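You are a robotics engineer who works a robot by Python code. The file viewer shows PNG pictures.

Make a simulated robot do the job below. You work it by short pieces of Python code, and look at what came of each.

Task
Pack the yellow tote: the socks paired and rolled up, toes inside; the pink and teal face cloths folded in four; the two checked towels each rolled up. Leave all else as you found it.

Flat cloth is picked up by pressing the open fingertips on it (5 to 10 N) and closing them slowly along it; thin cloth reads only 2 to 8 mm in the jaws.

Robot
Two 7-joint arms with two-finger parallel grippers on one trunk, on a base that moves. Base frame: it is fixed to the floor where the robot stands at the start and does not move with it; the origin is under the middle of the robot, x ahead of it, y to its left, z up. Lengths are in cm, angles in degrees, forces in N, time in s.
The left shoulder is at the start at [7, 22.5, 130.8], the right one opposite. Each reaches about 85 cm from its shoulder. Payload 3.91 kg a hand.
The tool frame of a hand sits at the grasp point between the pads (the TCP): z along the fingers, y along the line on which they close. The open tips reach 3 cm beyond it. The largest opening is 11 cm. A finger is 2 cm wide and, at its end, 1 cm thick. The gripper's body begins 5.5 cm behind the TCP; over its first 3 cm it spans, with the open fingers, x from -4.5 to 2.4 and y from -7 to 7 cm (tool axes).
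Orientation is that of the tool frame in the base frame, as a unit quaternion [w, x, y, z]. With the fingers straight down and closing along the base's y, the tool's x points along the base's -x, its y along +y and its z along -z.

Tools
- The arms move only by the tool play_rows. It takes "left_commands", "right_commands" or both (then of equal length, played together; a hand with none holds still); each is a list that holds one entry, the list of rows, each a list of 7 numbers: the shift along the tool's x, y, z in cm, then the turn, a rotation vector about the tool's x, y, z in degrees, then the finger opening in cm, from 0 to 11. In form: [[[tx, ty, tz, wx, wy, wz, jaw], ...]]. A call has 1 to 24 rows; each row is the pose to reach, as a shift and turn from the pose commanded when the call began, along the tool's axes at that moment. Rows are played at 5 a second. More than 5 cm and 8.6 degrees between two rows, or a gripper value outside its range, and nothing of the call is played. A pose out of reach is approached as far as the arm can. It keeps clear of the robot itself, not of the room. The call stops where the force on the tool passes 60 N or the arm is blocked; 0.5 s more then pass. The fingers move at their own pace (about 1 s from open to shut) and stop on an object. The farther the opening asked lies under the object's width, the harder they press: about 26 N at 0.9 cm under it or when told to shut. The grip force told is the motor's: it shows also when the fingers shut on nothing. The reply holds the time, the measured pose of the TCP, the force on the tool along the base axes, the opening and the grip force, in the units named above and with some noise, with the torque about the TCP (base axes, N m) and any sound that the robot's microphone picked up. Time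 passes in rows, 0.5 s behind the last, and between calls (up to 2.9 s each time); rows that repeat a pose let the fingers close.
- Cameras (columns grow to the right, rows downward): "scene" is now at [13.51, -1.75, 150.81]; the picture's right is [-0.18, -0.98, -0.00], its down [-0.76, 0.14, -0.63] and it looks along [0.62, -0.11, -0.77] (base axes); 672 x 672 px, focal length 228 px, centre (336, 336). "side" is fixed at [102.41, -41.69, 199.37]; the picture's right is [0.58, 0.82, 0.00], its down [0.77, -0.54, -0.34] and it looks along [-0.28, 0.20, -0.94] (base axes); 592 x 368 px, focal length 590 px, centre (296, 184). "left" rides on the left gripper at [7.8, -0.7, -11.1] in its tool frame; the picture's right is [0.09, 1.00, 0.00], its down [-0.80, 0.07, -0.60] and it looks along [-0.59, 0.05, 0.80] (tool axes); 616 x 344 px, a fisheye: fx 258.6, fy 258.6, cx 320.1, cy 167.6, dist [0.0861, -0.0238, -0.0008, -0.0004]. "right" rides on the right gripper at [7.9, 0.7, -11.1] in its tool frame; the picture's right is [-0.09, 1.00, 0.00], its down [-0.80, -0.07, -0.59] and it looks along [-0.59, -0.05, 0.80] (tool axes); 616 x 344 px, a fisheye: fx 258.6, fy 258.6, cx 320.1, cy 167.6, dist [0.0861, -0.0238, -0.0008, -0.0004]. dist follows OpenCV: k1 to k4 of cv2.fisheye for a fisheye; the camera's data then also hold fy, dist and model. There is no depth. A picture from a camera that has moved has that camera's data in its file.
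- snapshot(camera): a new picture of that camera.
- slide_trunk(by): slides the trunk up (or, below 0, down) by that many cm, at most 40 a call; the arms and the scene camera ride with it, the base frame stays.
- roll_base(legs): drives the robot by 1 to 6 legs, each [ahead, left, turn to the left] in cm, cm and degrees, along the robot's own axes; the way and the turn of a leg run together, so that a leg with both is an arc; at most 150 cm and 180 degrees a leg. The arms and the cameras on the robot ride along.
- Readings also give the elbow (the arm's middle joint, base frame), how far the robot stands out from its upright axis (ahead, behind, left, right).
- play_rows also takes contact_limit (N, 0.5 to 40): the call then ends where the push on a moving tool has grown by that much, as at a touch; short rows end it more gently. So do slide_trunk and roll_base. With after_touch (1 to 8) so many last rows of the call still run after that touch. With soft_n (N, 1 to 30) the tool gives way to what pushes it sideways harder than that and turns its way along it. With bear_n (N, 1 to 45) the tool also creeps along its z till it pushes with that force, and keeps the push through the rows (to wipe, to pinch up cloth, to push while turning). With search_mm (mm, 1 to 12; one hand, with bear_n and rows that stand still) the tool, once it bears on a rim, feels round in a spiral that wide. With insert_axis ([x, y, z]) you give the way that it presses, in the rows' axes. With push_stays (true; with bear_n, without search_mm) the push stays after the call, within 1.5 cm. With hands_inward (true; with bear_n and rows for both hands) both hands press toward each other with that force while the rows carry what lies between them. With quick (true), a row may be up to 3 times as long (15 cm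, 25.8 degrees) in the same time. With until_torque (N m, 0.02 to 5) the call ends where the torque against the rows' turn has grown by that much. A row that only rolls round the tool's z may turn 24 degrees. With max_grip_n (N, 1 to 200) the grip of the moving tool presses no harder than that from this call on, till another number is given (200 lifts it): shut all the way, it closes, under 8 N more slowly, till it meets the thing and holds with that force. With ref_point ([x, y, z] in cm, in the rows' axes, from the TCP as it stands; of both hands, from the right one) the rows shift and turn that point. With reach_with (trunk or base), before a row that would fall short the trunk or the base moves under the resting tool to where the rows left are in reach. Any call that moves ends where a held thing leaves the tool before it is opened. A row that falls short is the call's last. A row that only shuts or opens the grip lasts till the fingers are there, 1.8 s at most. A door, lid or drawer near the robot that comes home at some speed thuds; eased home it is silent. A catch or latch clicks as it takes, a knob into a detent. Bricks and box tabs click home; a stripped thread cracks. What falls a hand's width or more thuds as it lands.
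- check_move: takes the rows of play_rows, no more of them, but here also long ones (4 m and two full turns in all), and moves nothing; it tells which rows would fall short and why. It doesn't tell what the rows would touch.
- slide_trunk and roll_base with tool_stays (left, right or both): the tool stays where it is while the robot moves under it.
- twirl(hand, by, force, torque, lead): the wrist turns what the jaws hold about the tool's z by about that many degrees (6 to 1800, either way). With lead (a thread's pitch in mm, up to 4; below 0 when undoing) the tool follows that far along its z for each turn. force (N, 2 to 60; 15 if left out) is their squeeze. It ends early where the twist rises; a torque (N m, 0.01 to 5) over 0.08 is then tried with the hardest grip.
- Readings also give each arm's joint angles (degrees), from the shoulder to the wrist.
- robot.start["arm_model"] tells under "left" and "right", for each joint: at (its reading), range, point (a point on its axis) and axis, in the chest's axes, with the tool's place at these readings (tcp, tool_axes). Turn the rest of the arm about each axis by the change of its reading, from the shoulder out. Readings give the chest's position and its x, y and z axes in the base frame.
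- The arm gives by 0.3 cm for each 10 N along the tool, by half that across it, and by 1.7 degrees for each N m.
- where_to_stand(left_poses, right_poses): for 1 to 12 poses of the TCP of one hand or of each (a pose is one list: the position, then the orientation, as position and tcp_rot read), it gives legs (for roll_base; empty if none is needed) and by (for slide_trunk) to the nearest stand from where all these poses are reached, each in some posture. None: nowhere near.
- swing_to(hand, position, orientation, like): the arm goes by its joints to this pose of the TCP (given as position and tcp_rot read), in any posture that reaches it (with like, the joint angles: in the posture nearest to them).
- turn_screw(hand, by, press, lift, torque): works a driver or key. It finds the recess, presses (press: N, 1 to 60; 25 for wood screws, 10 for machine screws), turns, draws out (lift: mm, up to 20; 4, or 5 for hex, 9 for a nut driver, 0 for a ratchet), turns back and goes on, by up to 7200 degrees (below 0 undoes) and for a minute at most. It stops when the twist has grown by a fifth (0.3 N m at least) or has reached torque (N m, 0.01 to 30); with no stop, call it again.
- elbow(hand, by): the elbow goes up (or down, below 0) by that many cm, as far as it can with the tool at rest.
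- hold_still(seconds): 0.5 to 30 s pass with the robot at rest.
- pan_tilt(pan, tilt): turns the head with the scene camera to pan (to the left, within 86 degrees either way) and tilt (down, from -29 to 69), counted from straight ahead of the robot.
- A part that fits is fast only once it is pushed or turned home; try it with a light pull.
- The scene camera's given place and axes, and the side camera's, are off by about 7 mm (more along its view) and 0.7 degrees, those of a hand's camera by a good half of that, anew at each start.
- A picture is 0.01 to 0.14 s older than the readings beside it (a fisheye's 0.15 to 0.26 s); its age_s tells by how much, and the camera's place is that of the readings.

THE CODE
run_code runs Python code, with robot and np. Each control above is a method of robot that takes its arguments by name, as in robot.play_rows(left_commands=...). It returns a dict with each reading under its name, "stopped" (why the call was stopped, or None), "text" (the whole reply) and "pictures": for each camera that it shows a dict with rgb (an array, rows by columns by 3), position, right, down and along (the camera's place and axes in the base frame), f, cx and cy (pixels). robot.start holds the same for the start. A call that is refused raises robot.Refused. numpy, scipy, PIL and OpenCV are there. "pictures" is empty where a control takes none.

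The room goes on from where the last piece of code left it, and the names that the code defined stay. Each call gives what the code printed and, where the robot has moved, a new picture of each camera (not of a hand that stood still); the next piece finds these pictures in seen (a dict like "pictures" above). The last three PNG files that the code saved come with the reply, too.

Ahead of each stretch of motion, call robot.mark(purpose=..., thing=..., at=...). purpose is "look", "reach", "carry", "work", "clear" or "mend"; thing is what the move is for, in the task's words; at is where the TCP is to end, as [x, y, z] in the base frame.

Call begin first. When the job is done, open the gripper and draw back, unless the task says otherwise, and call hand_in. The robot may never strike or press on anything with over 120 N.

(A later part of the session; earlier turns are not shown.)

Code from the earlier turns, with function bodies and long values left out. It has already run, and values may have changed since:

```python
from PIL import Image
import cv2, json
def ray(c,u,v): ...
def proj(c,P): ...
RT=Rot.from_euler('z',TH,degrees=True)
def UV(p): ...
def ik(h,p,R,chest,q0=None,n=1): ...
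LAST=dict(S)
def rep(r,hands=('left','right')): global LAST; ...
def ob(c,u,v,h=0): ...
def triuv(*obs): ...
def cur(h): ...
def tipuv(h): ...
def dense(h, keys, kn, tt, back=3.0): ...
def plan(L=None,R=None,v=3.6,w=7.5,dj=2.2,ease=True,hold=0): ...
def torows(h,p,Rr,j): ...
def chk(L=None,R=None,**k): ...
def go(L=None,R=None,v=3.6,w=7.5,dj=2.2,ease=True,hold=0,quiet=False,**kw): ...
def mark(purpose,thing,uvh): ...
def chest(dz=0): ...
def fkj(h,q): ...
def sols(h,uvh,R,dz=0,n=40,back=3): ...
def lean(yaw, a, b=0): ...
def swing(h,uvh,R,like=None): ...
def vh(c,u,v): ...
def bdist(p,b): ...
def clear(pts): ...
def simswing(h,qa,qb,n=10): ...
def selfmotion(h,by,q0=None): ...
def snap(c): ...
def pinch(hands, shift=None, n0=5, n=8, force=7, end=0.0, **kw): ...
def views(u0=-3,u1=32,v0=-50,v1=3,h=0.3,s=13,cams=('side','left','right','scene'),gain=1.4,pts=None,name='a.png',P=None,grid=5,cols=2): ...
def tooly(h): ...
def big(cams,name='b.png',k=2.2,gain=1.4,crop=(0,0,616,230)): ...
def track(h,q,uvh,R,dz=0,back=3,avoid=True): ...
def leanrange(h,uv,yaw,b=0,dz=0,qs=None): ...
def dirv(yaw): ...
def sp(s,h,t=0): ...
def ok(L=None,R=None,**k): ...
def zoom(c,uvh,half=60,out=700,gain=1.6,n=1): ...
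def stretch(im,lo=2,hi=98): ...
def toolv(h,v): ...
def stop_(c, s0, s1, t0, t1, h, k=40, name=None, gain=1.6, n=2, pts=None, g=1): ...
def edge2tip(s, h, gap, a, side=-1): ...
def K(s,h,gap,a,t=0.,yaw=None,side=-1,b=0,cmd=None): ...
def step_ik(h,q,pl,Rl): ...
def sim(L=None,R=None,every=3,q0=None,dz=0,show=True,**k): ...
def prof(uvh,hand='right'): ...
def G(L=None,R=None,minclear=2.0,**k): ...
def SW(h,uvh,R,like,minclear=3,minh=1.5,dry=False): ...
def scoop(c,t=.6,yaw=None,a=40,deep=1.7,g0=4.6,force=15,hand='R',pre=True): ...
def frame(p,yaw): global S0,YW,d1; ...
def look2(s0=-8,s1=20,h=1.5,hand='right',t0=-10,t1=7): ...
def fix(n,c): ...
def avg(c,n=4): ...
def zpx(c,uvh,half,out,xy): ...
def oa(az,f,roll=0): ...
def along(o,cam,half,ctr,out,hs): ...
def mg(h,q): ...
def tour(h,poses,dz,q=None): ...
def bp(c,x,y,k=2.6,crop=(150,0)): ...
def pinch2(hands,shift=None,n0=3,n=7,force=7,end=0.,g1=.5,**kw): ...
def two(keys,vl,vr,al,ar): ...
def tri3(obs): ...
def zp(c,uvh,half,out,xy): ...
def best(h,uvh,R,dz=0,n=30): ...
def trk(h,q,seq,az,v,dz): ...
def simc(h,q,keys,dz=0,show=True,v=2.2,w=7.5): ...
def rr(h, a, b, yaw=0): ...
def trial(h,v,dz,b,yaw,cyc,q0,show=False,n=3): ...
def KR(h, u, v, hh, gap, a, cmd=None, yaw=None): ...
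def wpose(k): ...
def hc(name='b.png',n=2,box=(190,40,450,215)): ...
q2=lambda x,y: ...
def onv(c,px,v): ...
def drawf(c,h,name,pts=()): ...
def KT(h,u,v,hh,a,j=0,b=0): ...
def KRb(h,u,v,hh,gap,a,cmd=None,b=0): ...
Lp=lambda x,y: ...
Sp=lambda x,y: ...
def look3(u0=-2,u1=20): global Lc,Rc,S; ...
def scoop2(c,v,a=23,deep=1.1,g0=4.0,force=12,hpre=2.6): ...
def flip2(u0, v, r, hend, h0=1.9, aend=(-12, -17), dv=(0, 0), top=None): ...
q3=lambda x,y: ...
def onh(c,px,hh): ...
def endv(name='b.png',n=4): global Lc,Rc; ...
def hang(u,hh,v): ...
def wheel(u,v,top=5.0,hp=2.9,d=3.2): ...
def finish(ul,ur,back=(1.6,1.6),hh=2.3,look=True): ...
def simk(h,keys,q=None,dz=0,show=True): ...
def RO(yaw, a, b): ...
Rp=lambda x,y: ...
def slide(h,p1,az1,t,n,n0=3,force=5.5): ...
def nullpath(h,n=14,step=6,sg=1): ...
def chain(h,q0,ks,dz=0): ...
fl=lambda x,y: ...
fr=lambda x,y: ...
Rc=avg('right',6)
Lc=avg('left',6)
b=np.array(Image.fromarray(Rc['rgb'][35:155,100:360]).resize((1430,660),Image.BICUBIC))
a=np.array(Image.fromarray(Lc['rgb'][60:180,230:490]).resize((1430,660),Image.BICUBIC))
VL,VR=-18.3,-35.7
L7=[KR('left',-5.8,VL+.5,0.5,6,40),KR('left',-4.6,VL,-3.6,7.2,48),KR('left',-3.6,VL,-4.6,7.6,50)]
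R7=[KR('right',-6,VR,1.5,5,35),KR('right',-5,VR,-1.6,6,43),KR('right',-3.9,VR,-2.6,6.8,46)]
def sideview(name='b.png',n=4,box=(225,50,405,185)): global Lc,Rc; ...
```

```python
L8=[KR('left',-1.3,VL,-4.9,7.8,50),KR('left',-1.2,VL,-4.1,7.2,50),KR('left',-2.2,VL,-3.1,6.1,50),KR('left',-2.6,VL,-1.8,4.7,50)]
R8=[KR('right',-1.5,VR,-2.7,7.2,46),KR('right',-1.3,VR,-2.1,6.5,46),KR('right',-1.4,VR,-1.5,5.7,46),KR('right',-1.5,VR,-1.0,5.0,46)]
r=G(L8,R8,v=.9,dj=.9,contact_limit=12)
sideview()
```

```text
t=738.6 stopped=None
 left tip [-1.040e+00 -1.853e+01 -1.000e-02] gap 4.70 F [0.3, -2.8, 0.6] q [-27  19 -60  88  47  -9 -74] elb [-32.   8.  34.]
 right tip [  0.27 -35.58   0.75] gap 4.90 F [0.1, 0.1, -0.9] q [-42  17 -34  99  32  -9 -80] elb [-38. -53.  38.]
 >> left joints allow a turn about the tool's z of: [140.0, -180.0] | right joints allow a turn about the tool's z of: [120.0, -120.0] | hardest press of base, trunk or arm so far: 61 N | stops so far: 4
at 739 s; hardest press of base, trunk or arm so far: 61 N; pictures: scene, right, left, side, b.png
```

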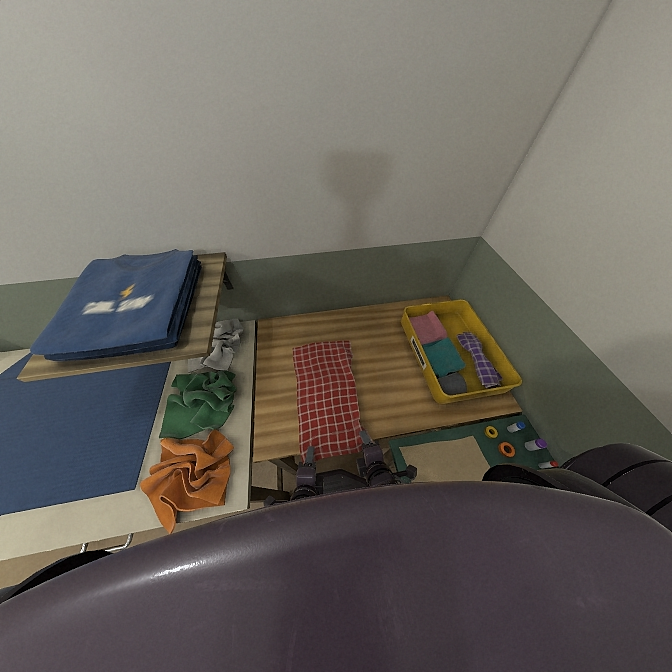

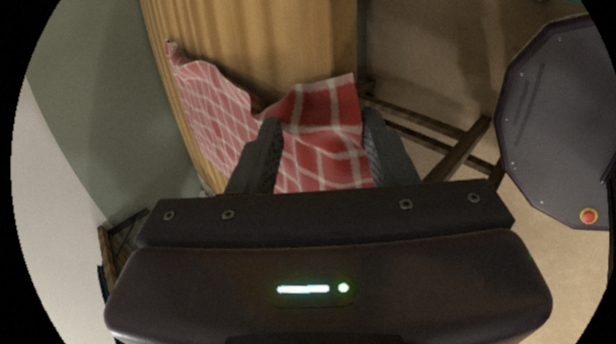

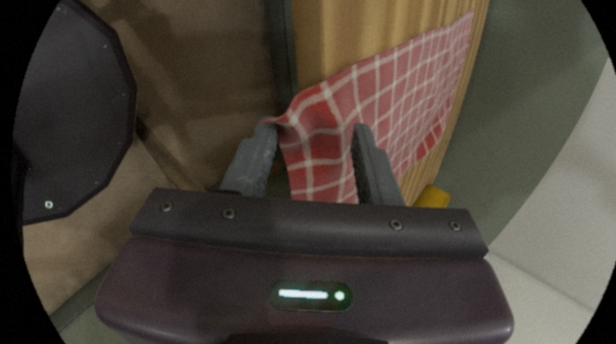

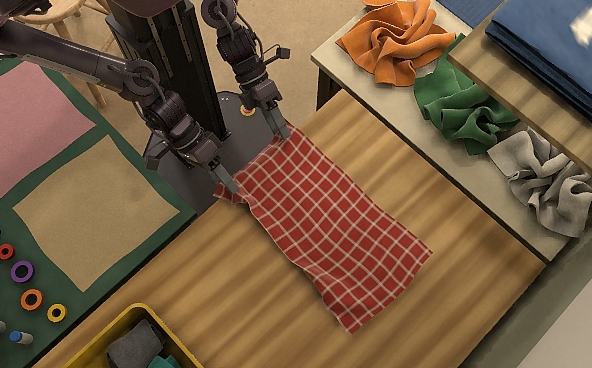

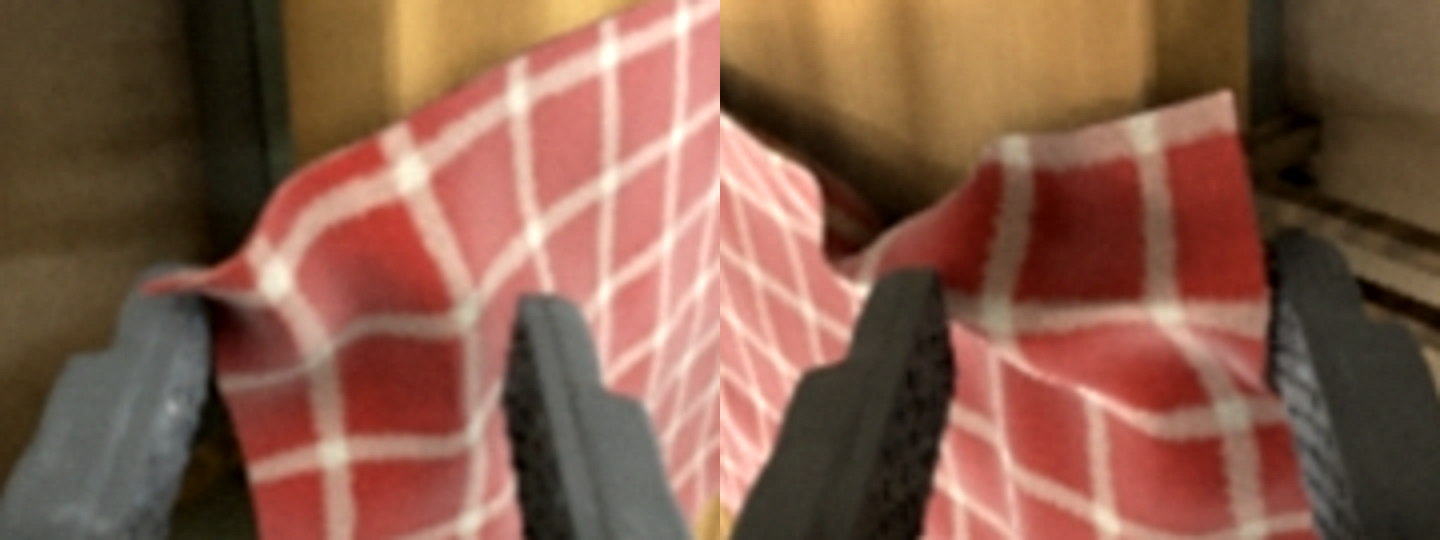

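```python
f4=lambda x,y:(225+x/4-.4,50+y/4-.4)
for nm,p,v in (('corner',(143,288),-16.2),('hem line1',(200,297),-16.9),('hem line2',(220,385),-19.5),('hem line3',(250,475),-22.3),('l1 x line1',(272,275),-16.6),('l1 x line2',(322,358),-19.2),('l2 x line1',(410,172),-16),('l2 x line2',(468,312),-18.9)):
    print('L',nm,onv(Lc,f4(*p),v))
for nm,p,v in (('corner',(1232,92),-38.3),('hem line8',(1268,318),-35.5),('hem line7',(1283,408),-33.4),('l1 x 8',(1165,312),-35.4)):
    print('R',nm,onv(Rc,f4(p[0]-720,p[1]),v))
for h,c in (('left',Lc),('right',Rc)):
    p,Rr=cur(h);g=LAST[h+'_finger_gap']
    for sy in (-1,1):
        print(h,[ (UV(p+Rr.apply([x,sy*g/2,3])).round(1).tolist(),((proj(c,p+Rr.apply([x,sy*g/2,3]))-[225,50])*4).round().tolist()) for x in (1,-1)])
```

```text
L corner [ -4.38 -16.2   -1.15]
L hem line1 [ -3.44 -16.9   -1.22]
L hem line2 [ -2.63 -19.5   -2.16]
L hem line3 [ -2.01 -22.3   -2.54]
L l1 x line1 [ -2.74 -16.6   -0.45]
L l1 x line2 [ -1.34 -19.2   -1.03]
L l2 x line1 [ -0.17 -16.    -0.1 ]
L l2 x line2 [  0.83 -18.9    0.31]
R corner [  1.25 -38.3   -3.67]
R hem line8 [ -1.17 -35.5   -1.73]
R hem line7 [ -1.15 -33.4   -2.32]
R l1 x 8 [  0.33 -35.4   -0.89]
left [([-2.3, -17.3, -1.8], [229.0, 269.0]), ([-2.7, -19.2, -1.8], [227.0, 382.0])]
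left [([0.6, -17.8, 1.8], [538.0, 295.0]), ([0.3, -19.8, 1.8], [517.0, 404.0])]
right [([2.0, -36.5, 2.5], [209.0, 297.0]), ([1.9, -34.5, 2.5], [231.0, 406.0])]
right [([-1.4, -36.7, -1.0], [531.0, 272.0]), ([-1.5, -34.7, -1.0], [532.0, 384.0])]
at 739 s; hardest press of base, trunk or arm so far: 61 N; pictures: none, as the robot has not moved
```

```python
D=avg('side',8)
def ovl(c,box,k,hands=('left','right')):
    im=stretch(np.array(Image.fromarray(c['rgb'][box[1]:box[3],box[0]:box[2]]).resize(((box[2]-box[0])*k,(box[3]-box[1])*k),Image.LANCZOS)),.5,99.5).copy()
    for h in hands:
        p,Rr=cur(h);g=LAST[h+'_finger_gap']
        for sy in (-1,1):
            P=[(proj(c,p+Rr.apply([x,sy*g/2,z]))-box[:2]+.5)*k for x,z in ((1,0),(1,3),(-1,3),(-1,0))]
            cv2.polylines(im,[np.array(P).round().astype(np.int32)],False,(0,255,255),1,cv2.LINE_AA)
    return im
Image.fromarray(np.hstack([ovl(D,(200,160,260,220),12),ovl(D,(255,105,315,165),12)])).save('a.png')
```

```text
at 739 s; hardest press of base, trunk or arm so far: 61 N; pictures: a.png
```

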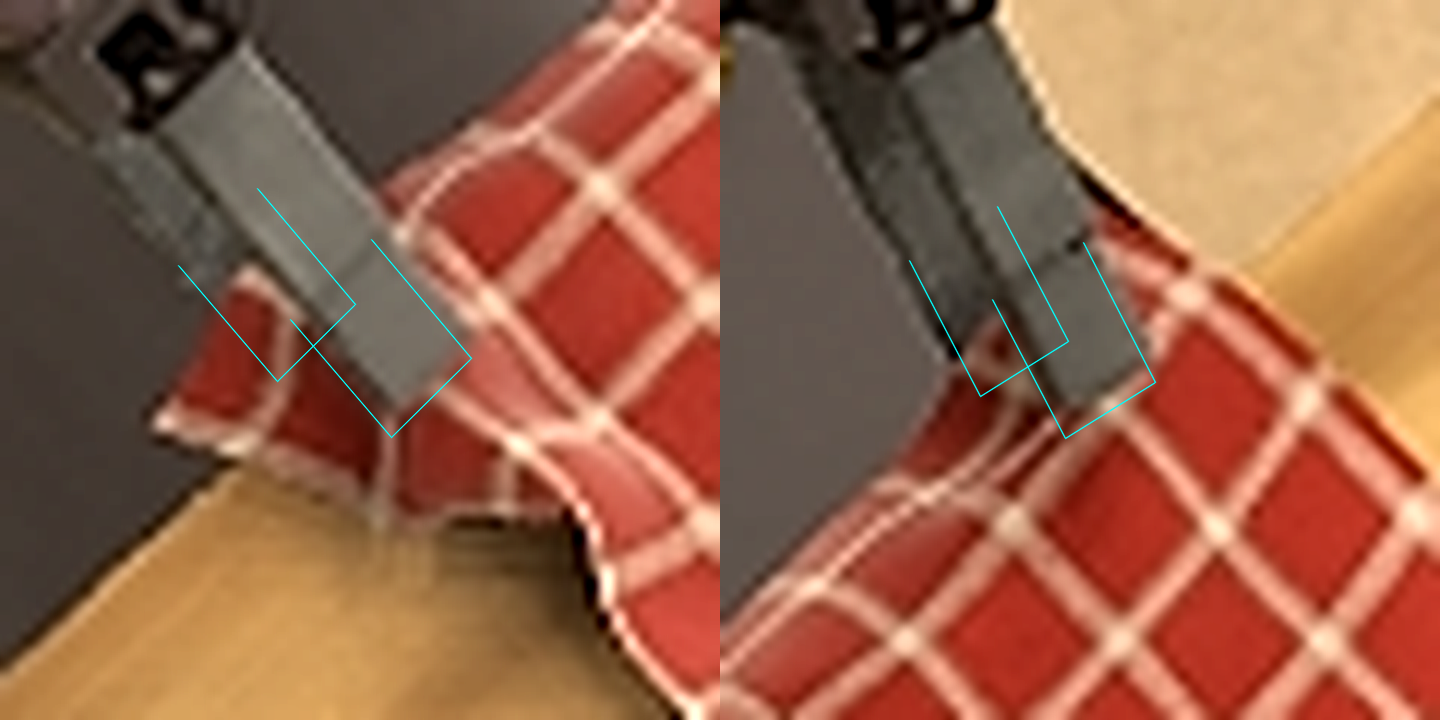

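```python
L9=[KR('left',-3.15,VL,-.9,4.2,52),KR('left',-3.2,VL,.6,3.6,54),KR('left',-1.7,VL,1.0,3.0,54)]
R9=[KR('right',-1.7,VR,-.3,4.4,46),KR('right',-1.6,VR,.5,3.7,46),KR('right',-1.2,VR,.9,3.1,46)]
r=G(L9,R9,v=.9,dj=.9)
sideview();D=avg('side',8)
Image.fromarray(np.hstack([ovl(D,(200,160,260,220),12),ovl(D,(255,105,315,165),12)])).save('a.png')
```

```text
t=740.0 stopped=None
 left tip [ -0.86 -18.47   2.23] gap 3.10 F [-0.3, -2.4, 0.5] q [-28  20 -60  90  50  -5 -75] elb [-33.   9.  35.]
 right tip [ -0.17 -35.65   1.98] gap 3.22 F [-1.8, 0.5, -2.0] q [-44  18 -34 102  32 -10 -80] elb [-38. -53.  38.]
 >> left joints allow a turn about the tool's z of: [110.0, -200.0] | right joints allow a turn about the tool's z of: [120.0, -110.0] | hardest press of base, trunk or arm so far: 61 N | stops so far: 4
at 740 s; hardest press of base, trunk or arm so far: 61 N; pictures: scene, right, left, side, b.png, a.png
```

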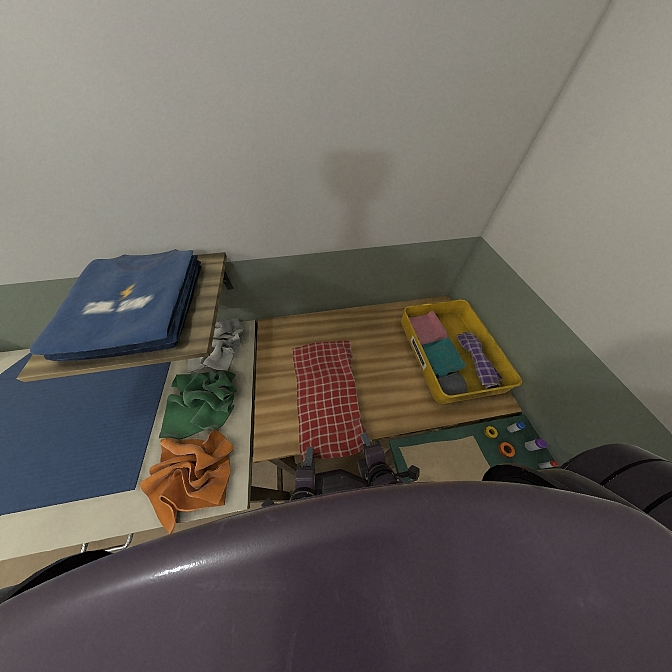

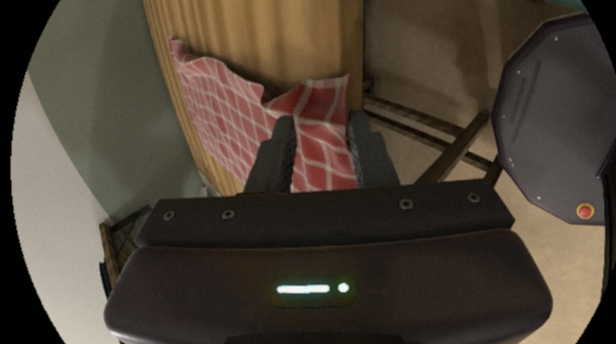

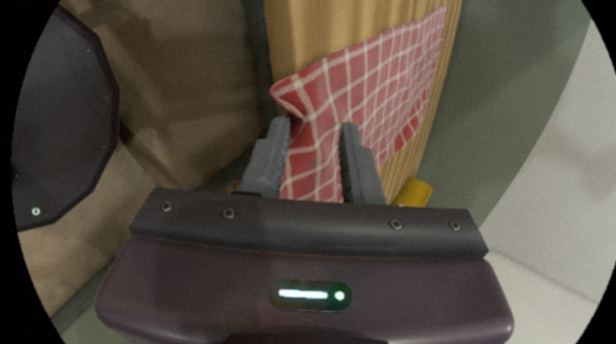

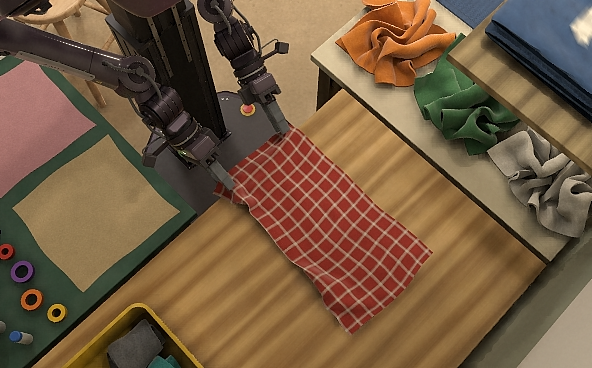

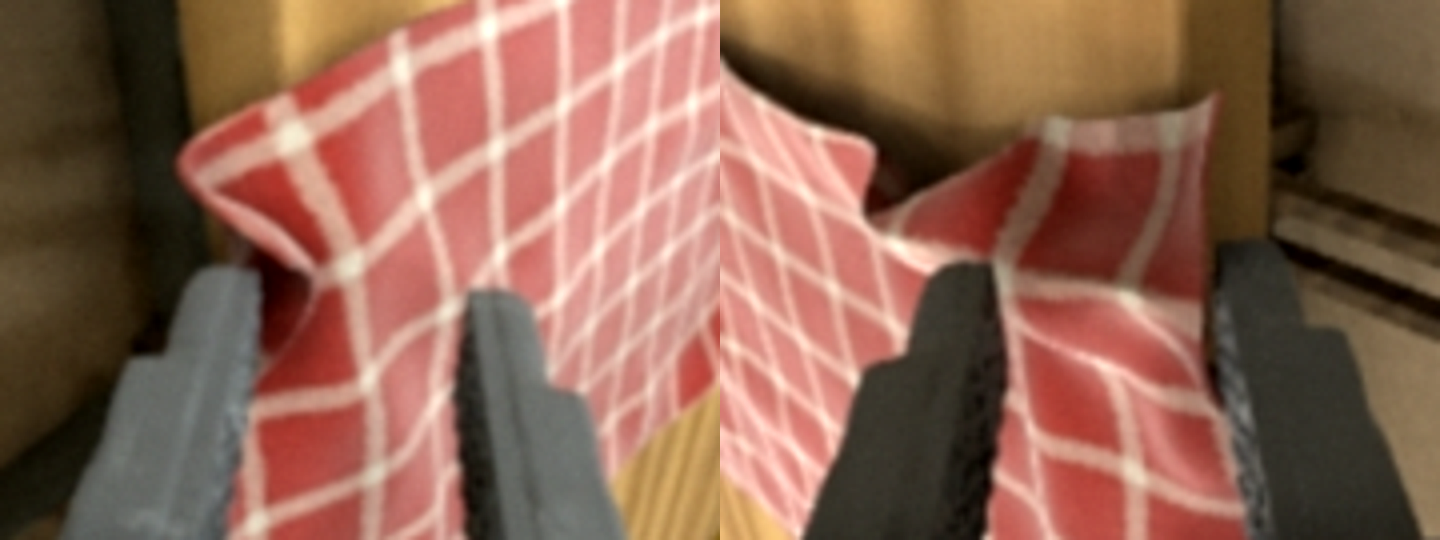

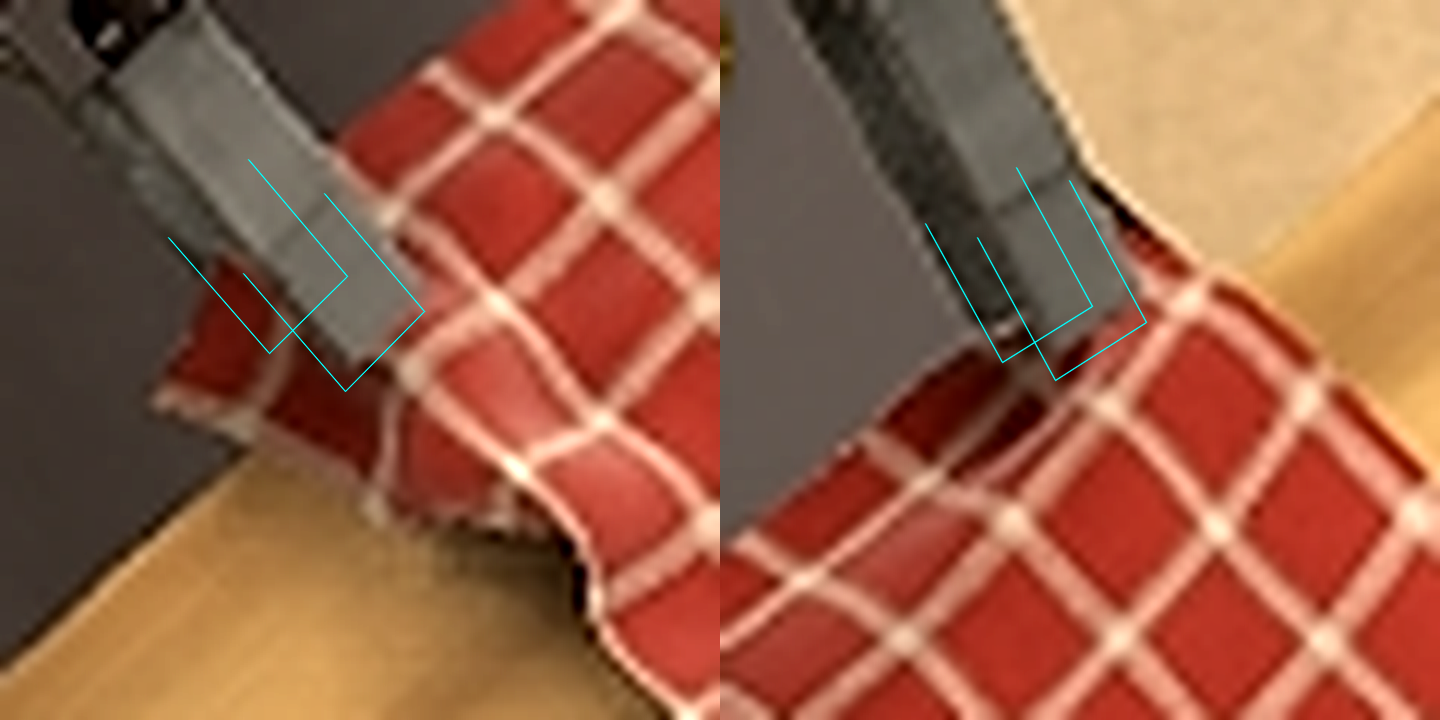

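```python
VL=-17.7
L10=[KR('left',-4.2,-18,.6,4.5,52),KR('left',-5.0,VL,-2.8,6.6,50),KR('left',-3.8,VL,-5.2,8.3,50)]
R10=[KR('right',-1.2,VR,.95,1.8,46),KR('right',-1.2,VR,1.0,.5,46,cmd=0),KR('right',-1.2,VR,1.0,.3,46,cmd=0)]
mark('mend','red checked towel: near hem, left end',(-1,-17.7,-2))
r=G(L10,R10,v=1.6,dj=1.2,hold=1,max_grip_n=14)
sideview()
```

```text
t=741.9 stopped=None
 left tip [ -1.18 -18.19  -2.  ] gap 8.35 F [-0.7, -3.4, 1.4] q [-26  17 -59  83  46  -6 -72] elb [-32.   7.  34.]
 right tip [ -1.03 -35.68   1.14] gap 0.20 F [-0.9, 0.2, -1.3] q [-44  18 -34 100  32  -8 -80] elb [-39. -53.  38.]
 >> left joints allow a turn about the tool's z of: [150.0, -170.0] | right joints allow a turn about the tool's z of: [130.0, -110.0] | hardest press of base, trunk or arm so far: 61 N | stops so far: 4
at 743 s; hardest press of base, trunk or arm so far: 61 N; pictures: scene, right, left, side, b.png
```

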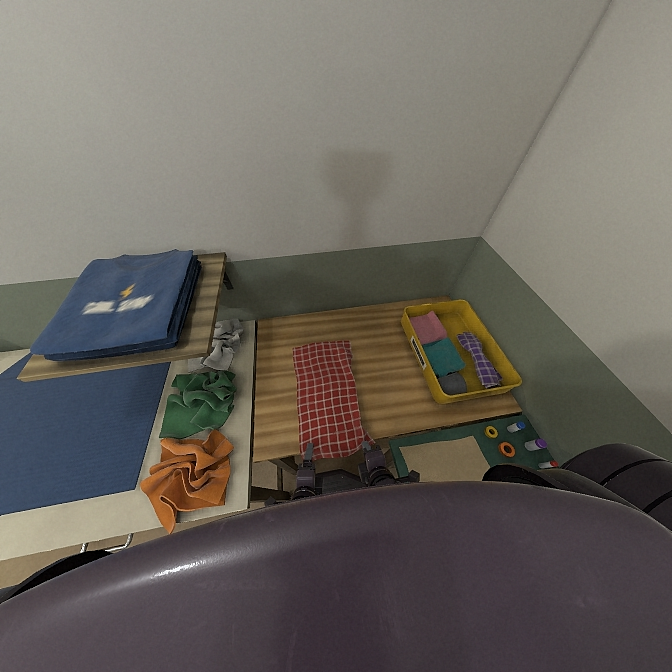

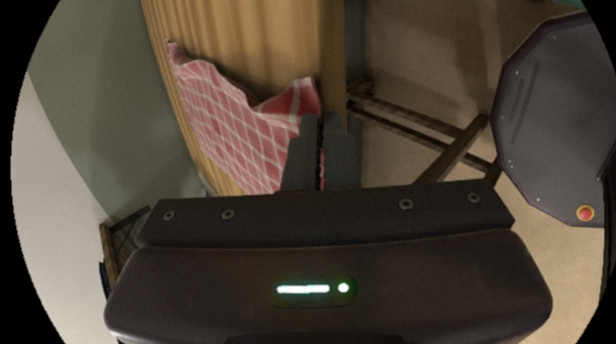

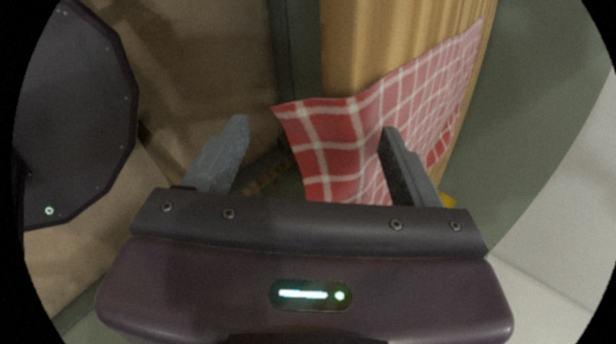

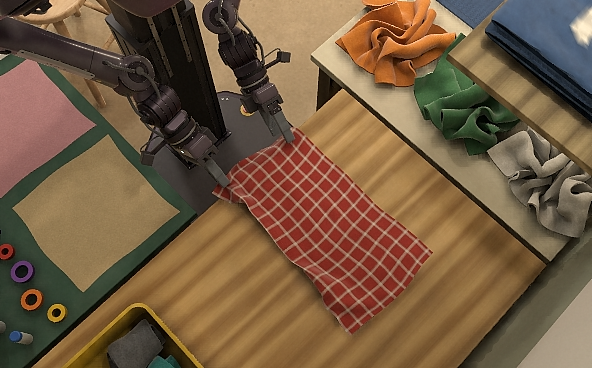

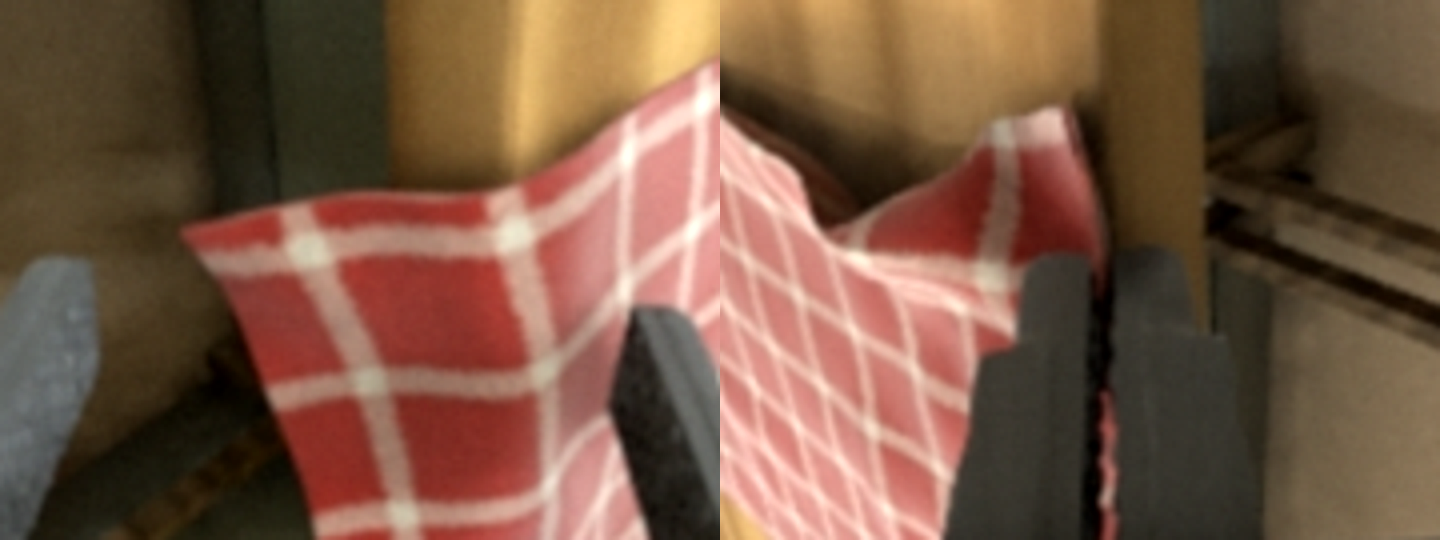

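```python
def onu(c,px,u):
    o,d=ray(c,*px);o=UV(o);d=RT.inv().apply(d);return (o+d*(u-o[0])/d[0]).round(2)
e=onh(Lc,f4(522,60),0);print('top edge',e,'lower edge',onu(Lc,f4(388,60),e[0]))
for nm,p in (('corner',(185,232)),('hem line2',(275,398)),('hem line3',(318,525)),('l1x2',(372,383)),('l2x1',(515,232)),('l2x2',(545,368))):
    print(nm,[onv(Lc,f4(*p),v).tolist() for v in ((-15.3,-15.8,-16.3) if nm in('corner','l2x1') else (-18.6,-19.1,-19.6) if nm!='hem line3' else (-21.6,-22.1))])
print('l3x1',onh(Lc,f4(627,152),.25),'l3x2',onh(Lc,f4(625,290),.3))
```

```text
top edge [ -0.67 -13.27   0.  ] lower edge [ -0.67 -13.8   -2.12]
corner [[-3.81, -15.3, -2.95], [-3.29, -15.8, -3.65], [-2.77, -16.3, -4.35]]
hem line2 [[-2.85, -18.6, -2.67], [-2.45, -19.1, -3.13], [-2.05, -19.6, -3.58]]
hem line3 [[-2.45, -21.6, -2.41], [-2.13, -22.1, -2.75]]
l1x2 [[-1.66, -18.6, -1.74], [-1.2, -19.1, -2.15], [-0.74, -19.6, -2.56]]
l2x1 [[-1.24, -15.3, 0.4], [-0.53, -15.8, -0.05], [0.18, -16.3, -0.5]]
l2x2 [[0.33, -18.6, 0.14], [0.89, -19.1, -0.18], [1.44, -19.6, -0.5]]
l3x1 [  1.97 -15.44   0.25] l3x2 [  2.48 -18.17   0.3 ]
at 743 s; hardest press of base, trunk or arm so far: 61 N; pictures: none, as the robot has not moved
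```

```python
L11=[KR('left',-.7,VL,-5.7,8.8,50),KR('left',-.55,VL,-4.8,7.7,50),KR('left',-1.4,VL,-3.9,6.6,50),KR('left',-2.1,VL,-2.7,5.3,50),KR('left',-2.35,VL,-1.3,4.0,50)]
r=G(L11,None,v=1.0,dj=1.0,contact_limit=10)
sideview();D=avg('side',8)
Image.fromarray(np.hstack([ovl(D,(200,160,260,220),12),ovl(D,(255,105,315,165),12)])).save('a.png')
```

```text
t=746.1 stopped=None
 left tip [ -1.09 -17.94   0.21] gap 4.12 F [0.4, -2.2, 0.5] q [-27  20 -59  89  47  -9 -74] elb [-32.   9.  34.]
 >> left joints allow a turn about the tool's z of: [140.0, -180.0] | hardest press of base, trunk or arm so far: 61 N | stops so far: 4
at 746 s; hardest press of base, trunk or arm so far: 61 N; pictures: scene, left, side, b.png, a.png
```

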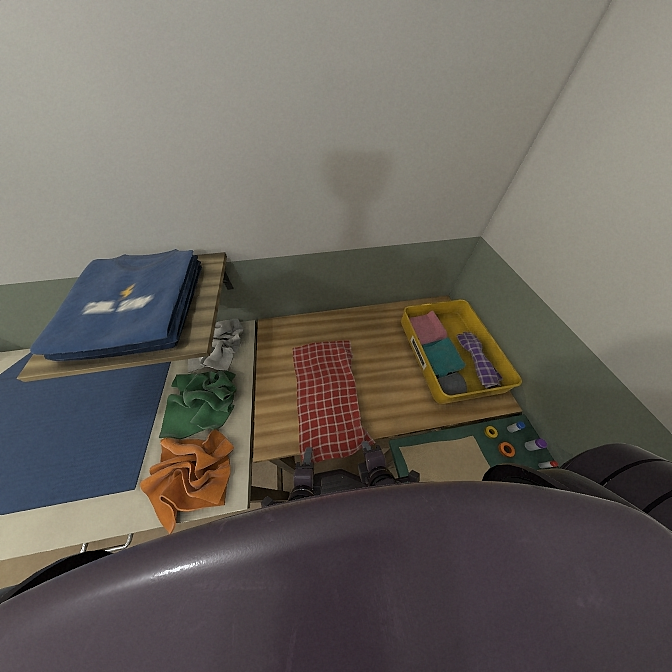

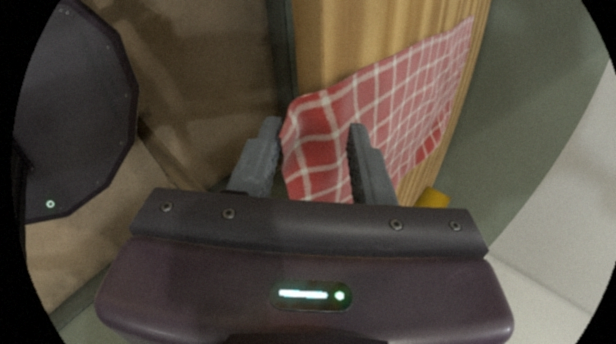

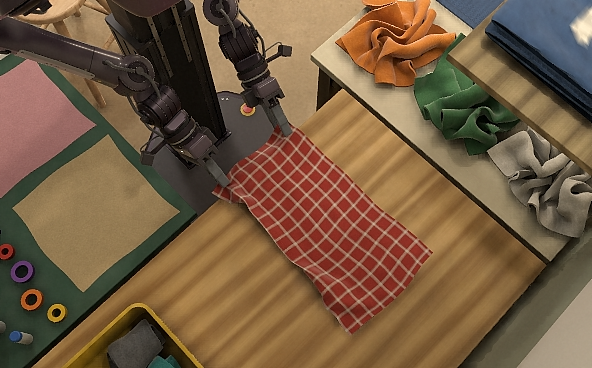

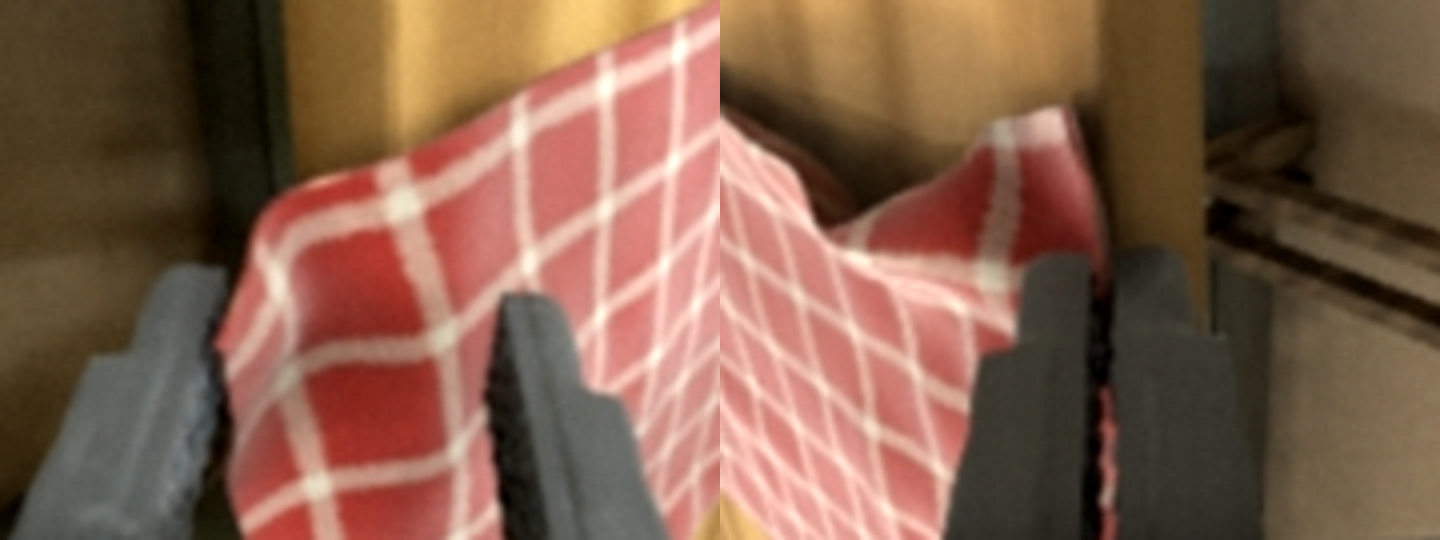

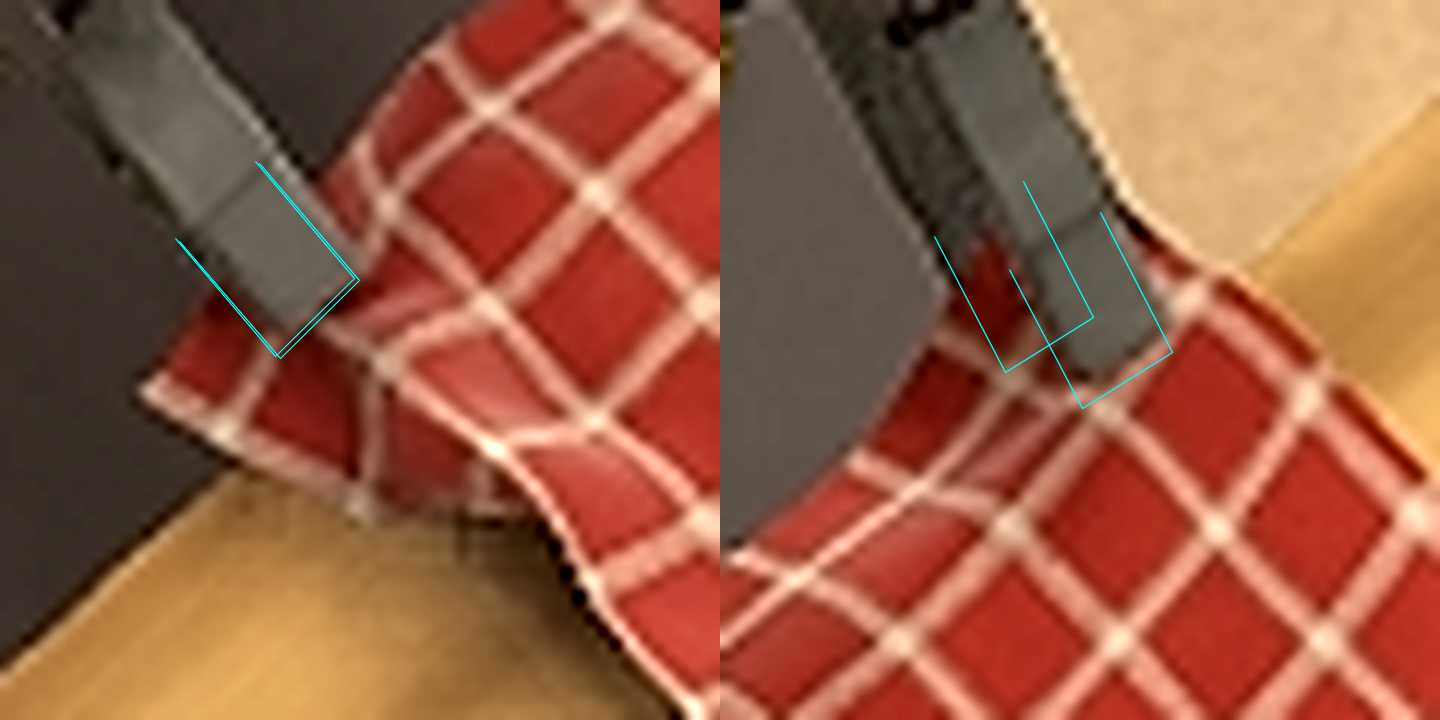

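```python
L12=[KR('left',-2.1,VL,-.4,2.6,50),KR('left',-1.8,VL,.5,.9,49),KR('left',-1.75,VL,.7,.3,48,cmd=0)]
mark('reach','red checked towel: near hem, left end',(-1.6,-17.7,0.8))
r=G(L12,None,v=1.0,dj=1.0,hold=2,max_grip_n=14,ease=False)
sideview()
Lf=[KT('left',u,v,z,a,0,b) for u,v,z,a,b in ((-1.4,-17.6,2.4,38,0),(0.1,-17.5,3.8,17,0),(2.9,-17.4,4.3,-4,-2),(5.9,-17.3,3.6,-16,-3.5),(8.2,-17.3,2.3,-18,-4))]
Rf=[KT('right',u,v,z,a,0,0) for u,v,z,a in ((-.9,-35.8,2.5,36),(.5,-35.9,3.8,15),(3.2,-36,4.3,-7),(6.2,-36,3.6,-20),(8.5,-36,2.3,-22))]
print(ok(Lf,Rf,v=1.3,w=7));o=sim(Lf,Rf,v=1.3,w=7,every=3)
```

```text
t=747.7 stopped=None
 left tip [ -1.64 -17.69   0.81] gap 0.20 F [0.8, -1.3, 0.1] q [-28  21 -59  92  47 -12 -76] elb [-33.   9.  35.]
 >> left joints allow a turn about the tool's z of: [140.0, -190.0] | hardest press of base, trunk or arm so far: 61 N | stops so far: 4
14 rows: every row is in reach
l 0 err 0.0 [-28  21 -58  95  46 -17 -78] elb [-33.   9.  35.] (8.1, 'table', 4)
l 3 err 0.0 [-25  20 -52 107  41 -49 -85] elb [-32.   9.  34.] (13.4, 'table', 4)
l 6 err 0.0 [-14  12 -48 103  39 -80 -91] elb [-26.   5.  31.] (15.6, 'table', 4)
l 9 err 0.0 [ -2   3 -42  88  35 -98 -93] elb [-20.   0.  30.] (15.2, 'table', 4)
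l 12 err 0.0 [   6   -3  -37   74   31 -100  -96] elb [-16.  -3.  31.] (13.3, 'table', 4)
l 13 err 0.2 [  5  -3 -35  74  23 -99 -89] elb [-16.  -3.  31.] (13.0, 'table', 4)
left worst (8.1, 'table', 4)
r 0 err 0.0 [-44  18 -33 103  31 -14 -80] elb [-39. -53.  39.] (8.7, 'table', 4)
r 3 err 0.0 [-40  17 -29 114  26 -48 -85] elb [-37. -53.  37.] (11.0, 'Rshelf', 1)
r 6 err 0.0 [-26   9 -23 110  20 -80 -88] elb [-32. -49.  33.] (14.9, 'Rshelf', 1)
r 9 err 0.0 [ -10    2  -18   95   17 -100  -91] elb [-23. -45.  31.] (14.9, 'table', 4)
r 12 err 0.1 [   0   -2  -16   80   16 -103  -93] elb [-18. -43.  31.] (12.9, 'table', 4)
r 13 err 0.1 [   1   -2  -15   78   16 -102  -93] elb [-17. -43.  31.] (12.6, 'table', 4)
right worst (8.7, 'table', 4)
at 748 s; hardest press of base, trunk or arm so far: 61 N; pictures: scene, left, side, b.png
```

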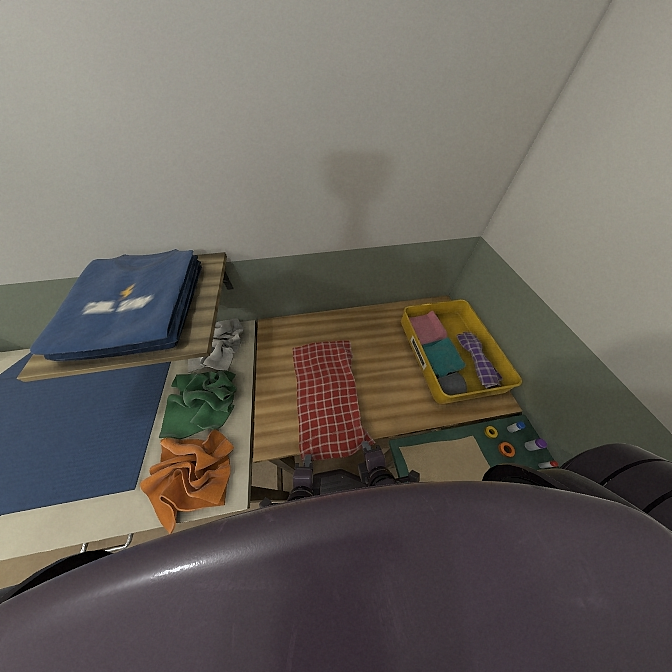

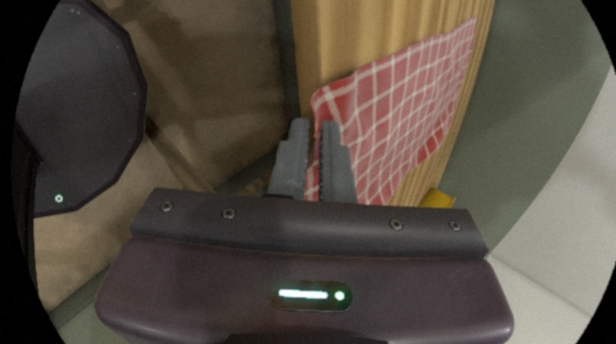

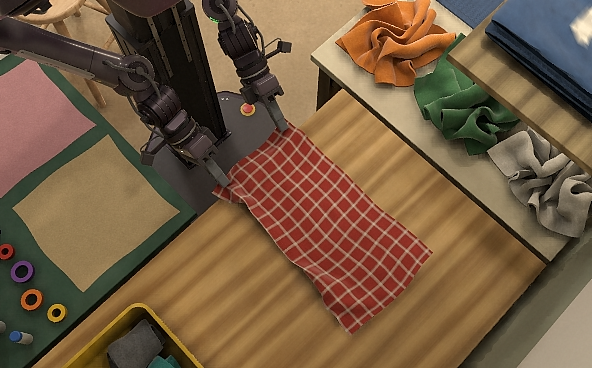

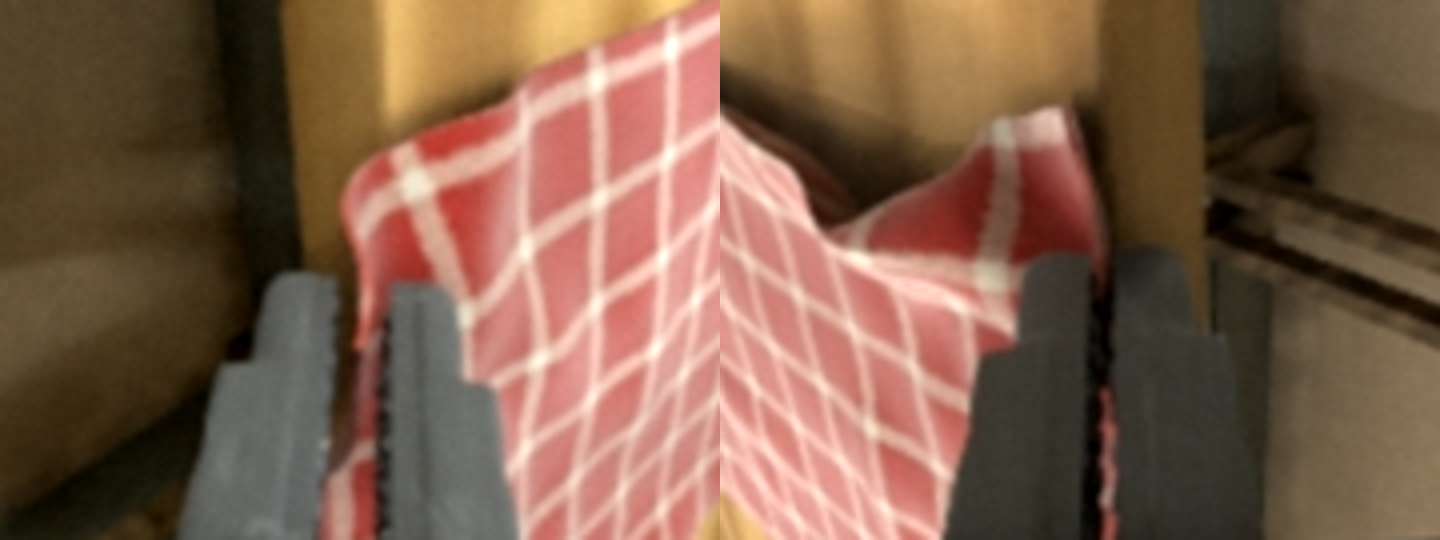

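```python
Rf=[KT('right',u,v,z,a,0,0) for u,v,z,a in ((-.9,-35.9,2.5,36),(.5,-36.3,3.8,15),(3.2,-36.4,4.3,-7),(6.2,-36.4,3.6,-20),(8.5,-36.4,2.3,-22))]
mark('work','red checked towel: first half turn of the roll',(8.4,-27,2.3))
r=G(Lf,Rf,v=1.3,w=7)
sideview(box=(235,20,415,185))
views(-4,24,-42,-10,0.8,20,cams=('left','right','side','scene'),gain=1.3)
```

```text
t=751.1 stopped=None
 left tip [  8.28 -17.36   2.27] gap 0.20 F [0.7, -0.8, 1.3] q [   5   -3  -36   75   28 -100  -94] elb [-16.  -3.  31.]
 right tip [  8.54 -36.33   2.34] gap 0.20 F [-2.3, -0.1, -0.5] q [   0   -1  -16   80   15 -103  -92] elb [-18. -44.  30.]
 >> left joints allow a turn about the tool's z of: [140.0, -70.0] | right joints allow a turn about the tool's z of: [60.0, -130.0] | hardest press of base, trunk or arm so far: 61 N | stops so far: 4
at 751 s; hardest press of base, trunk or arm so far: 61 N; pictures: scene, right, left, side, b.png, a.png
```

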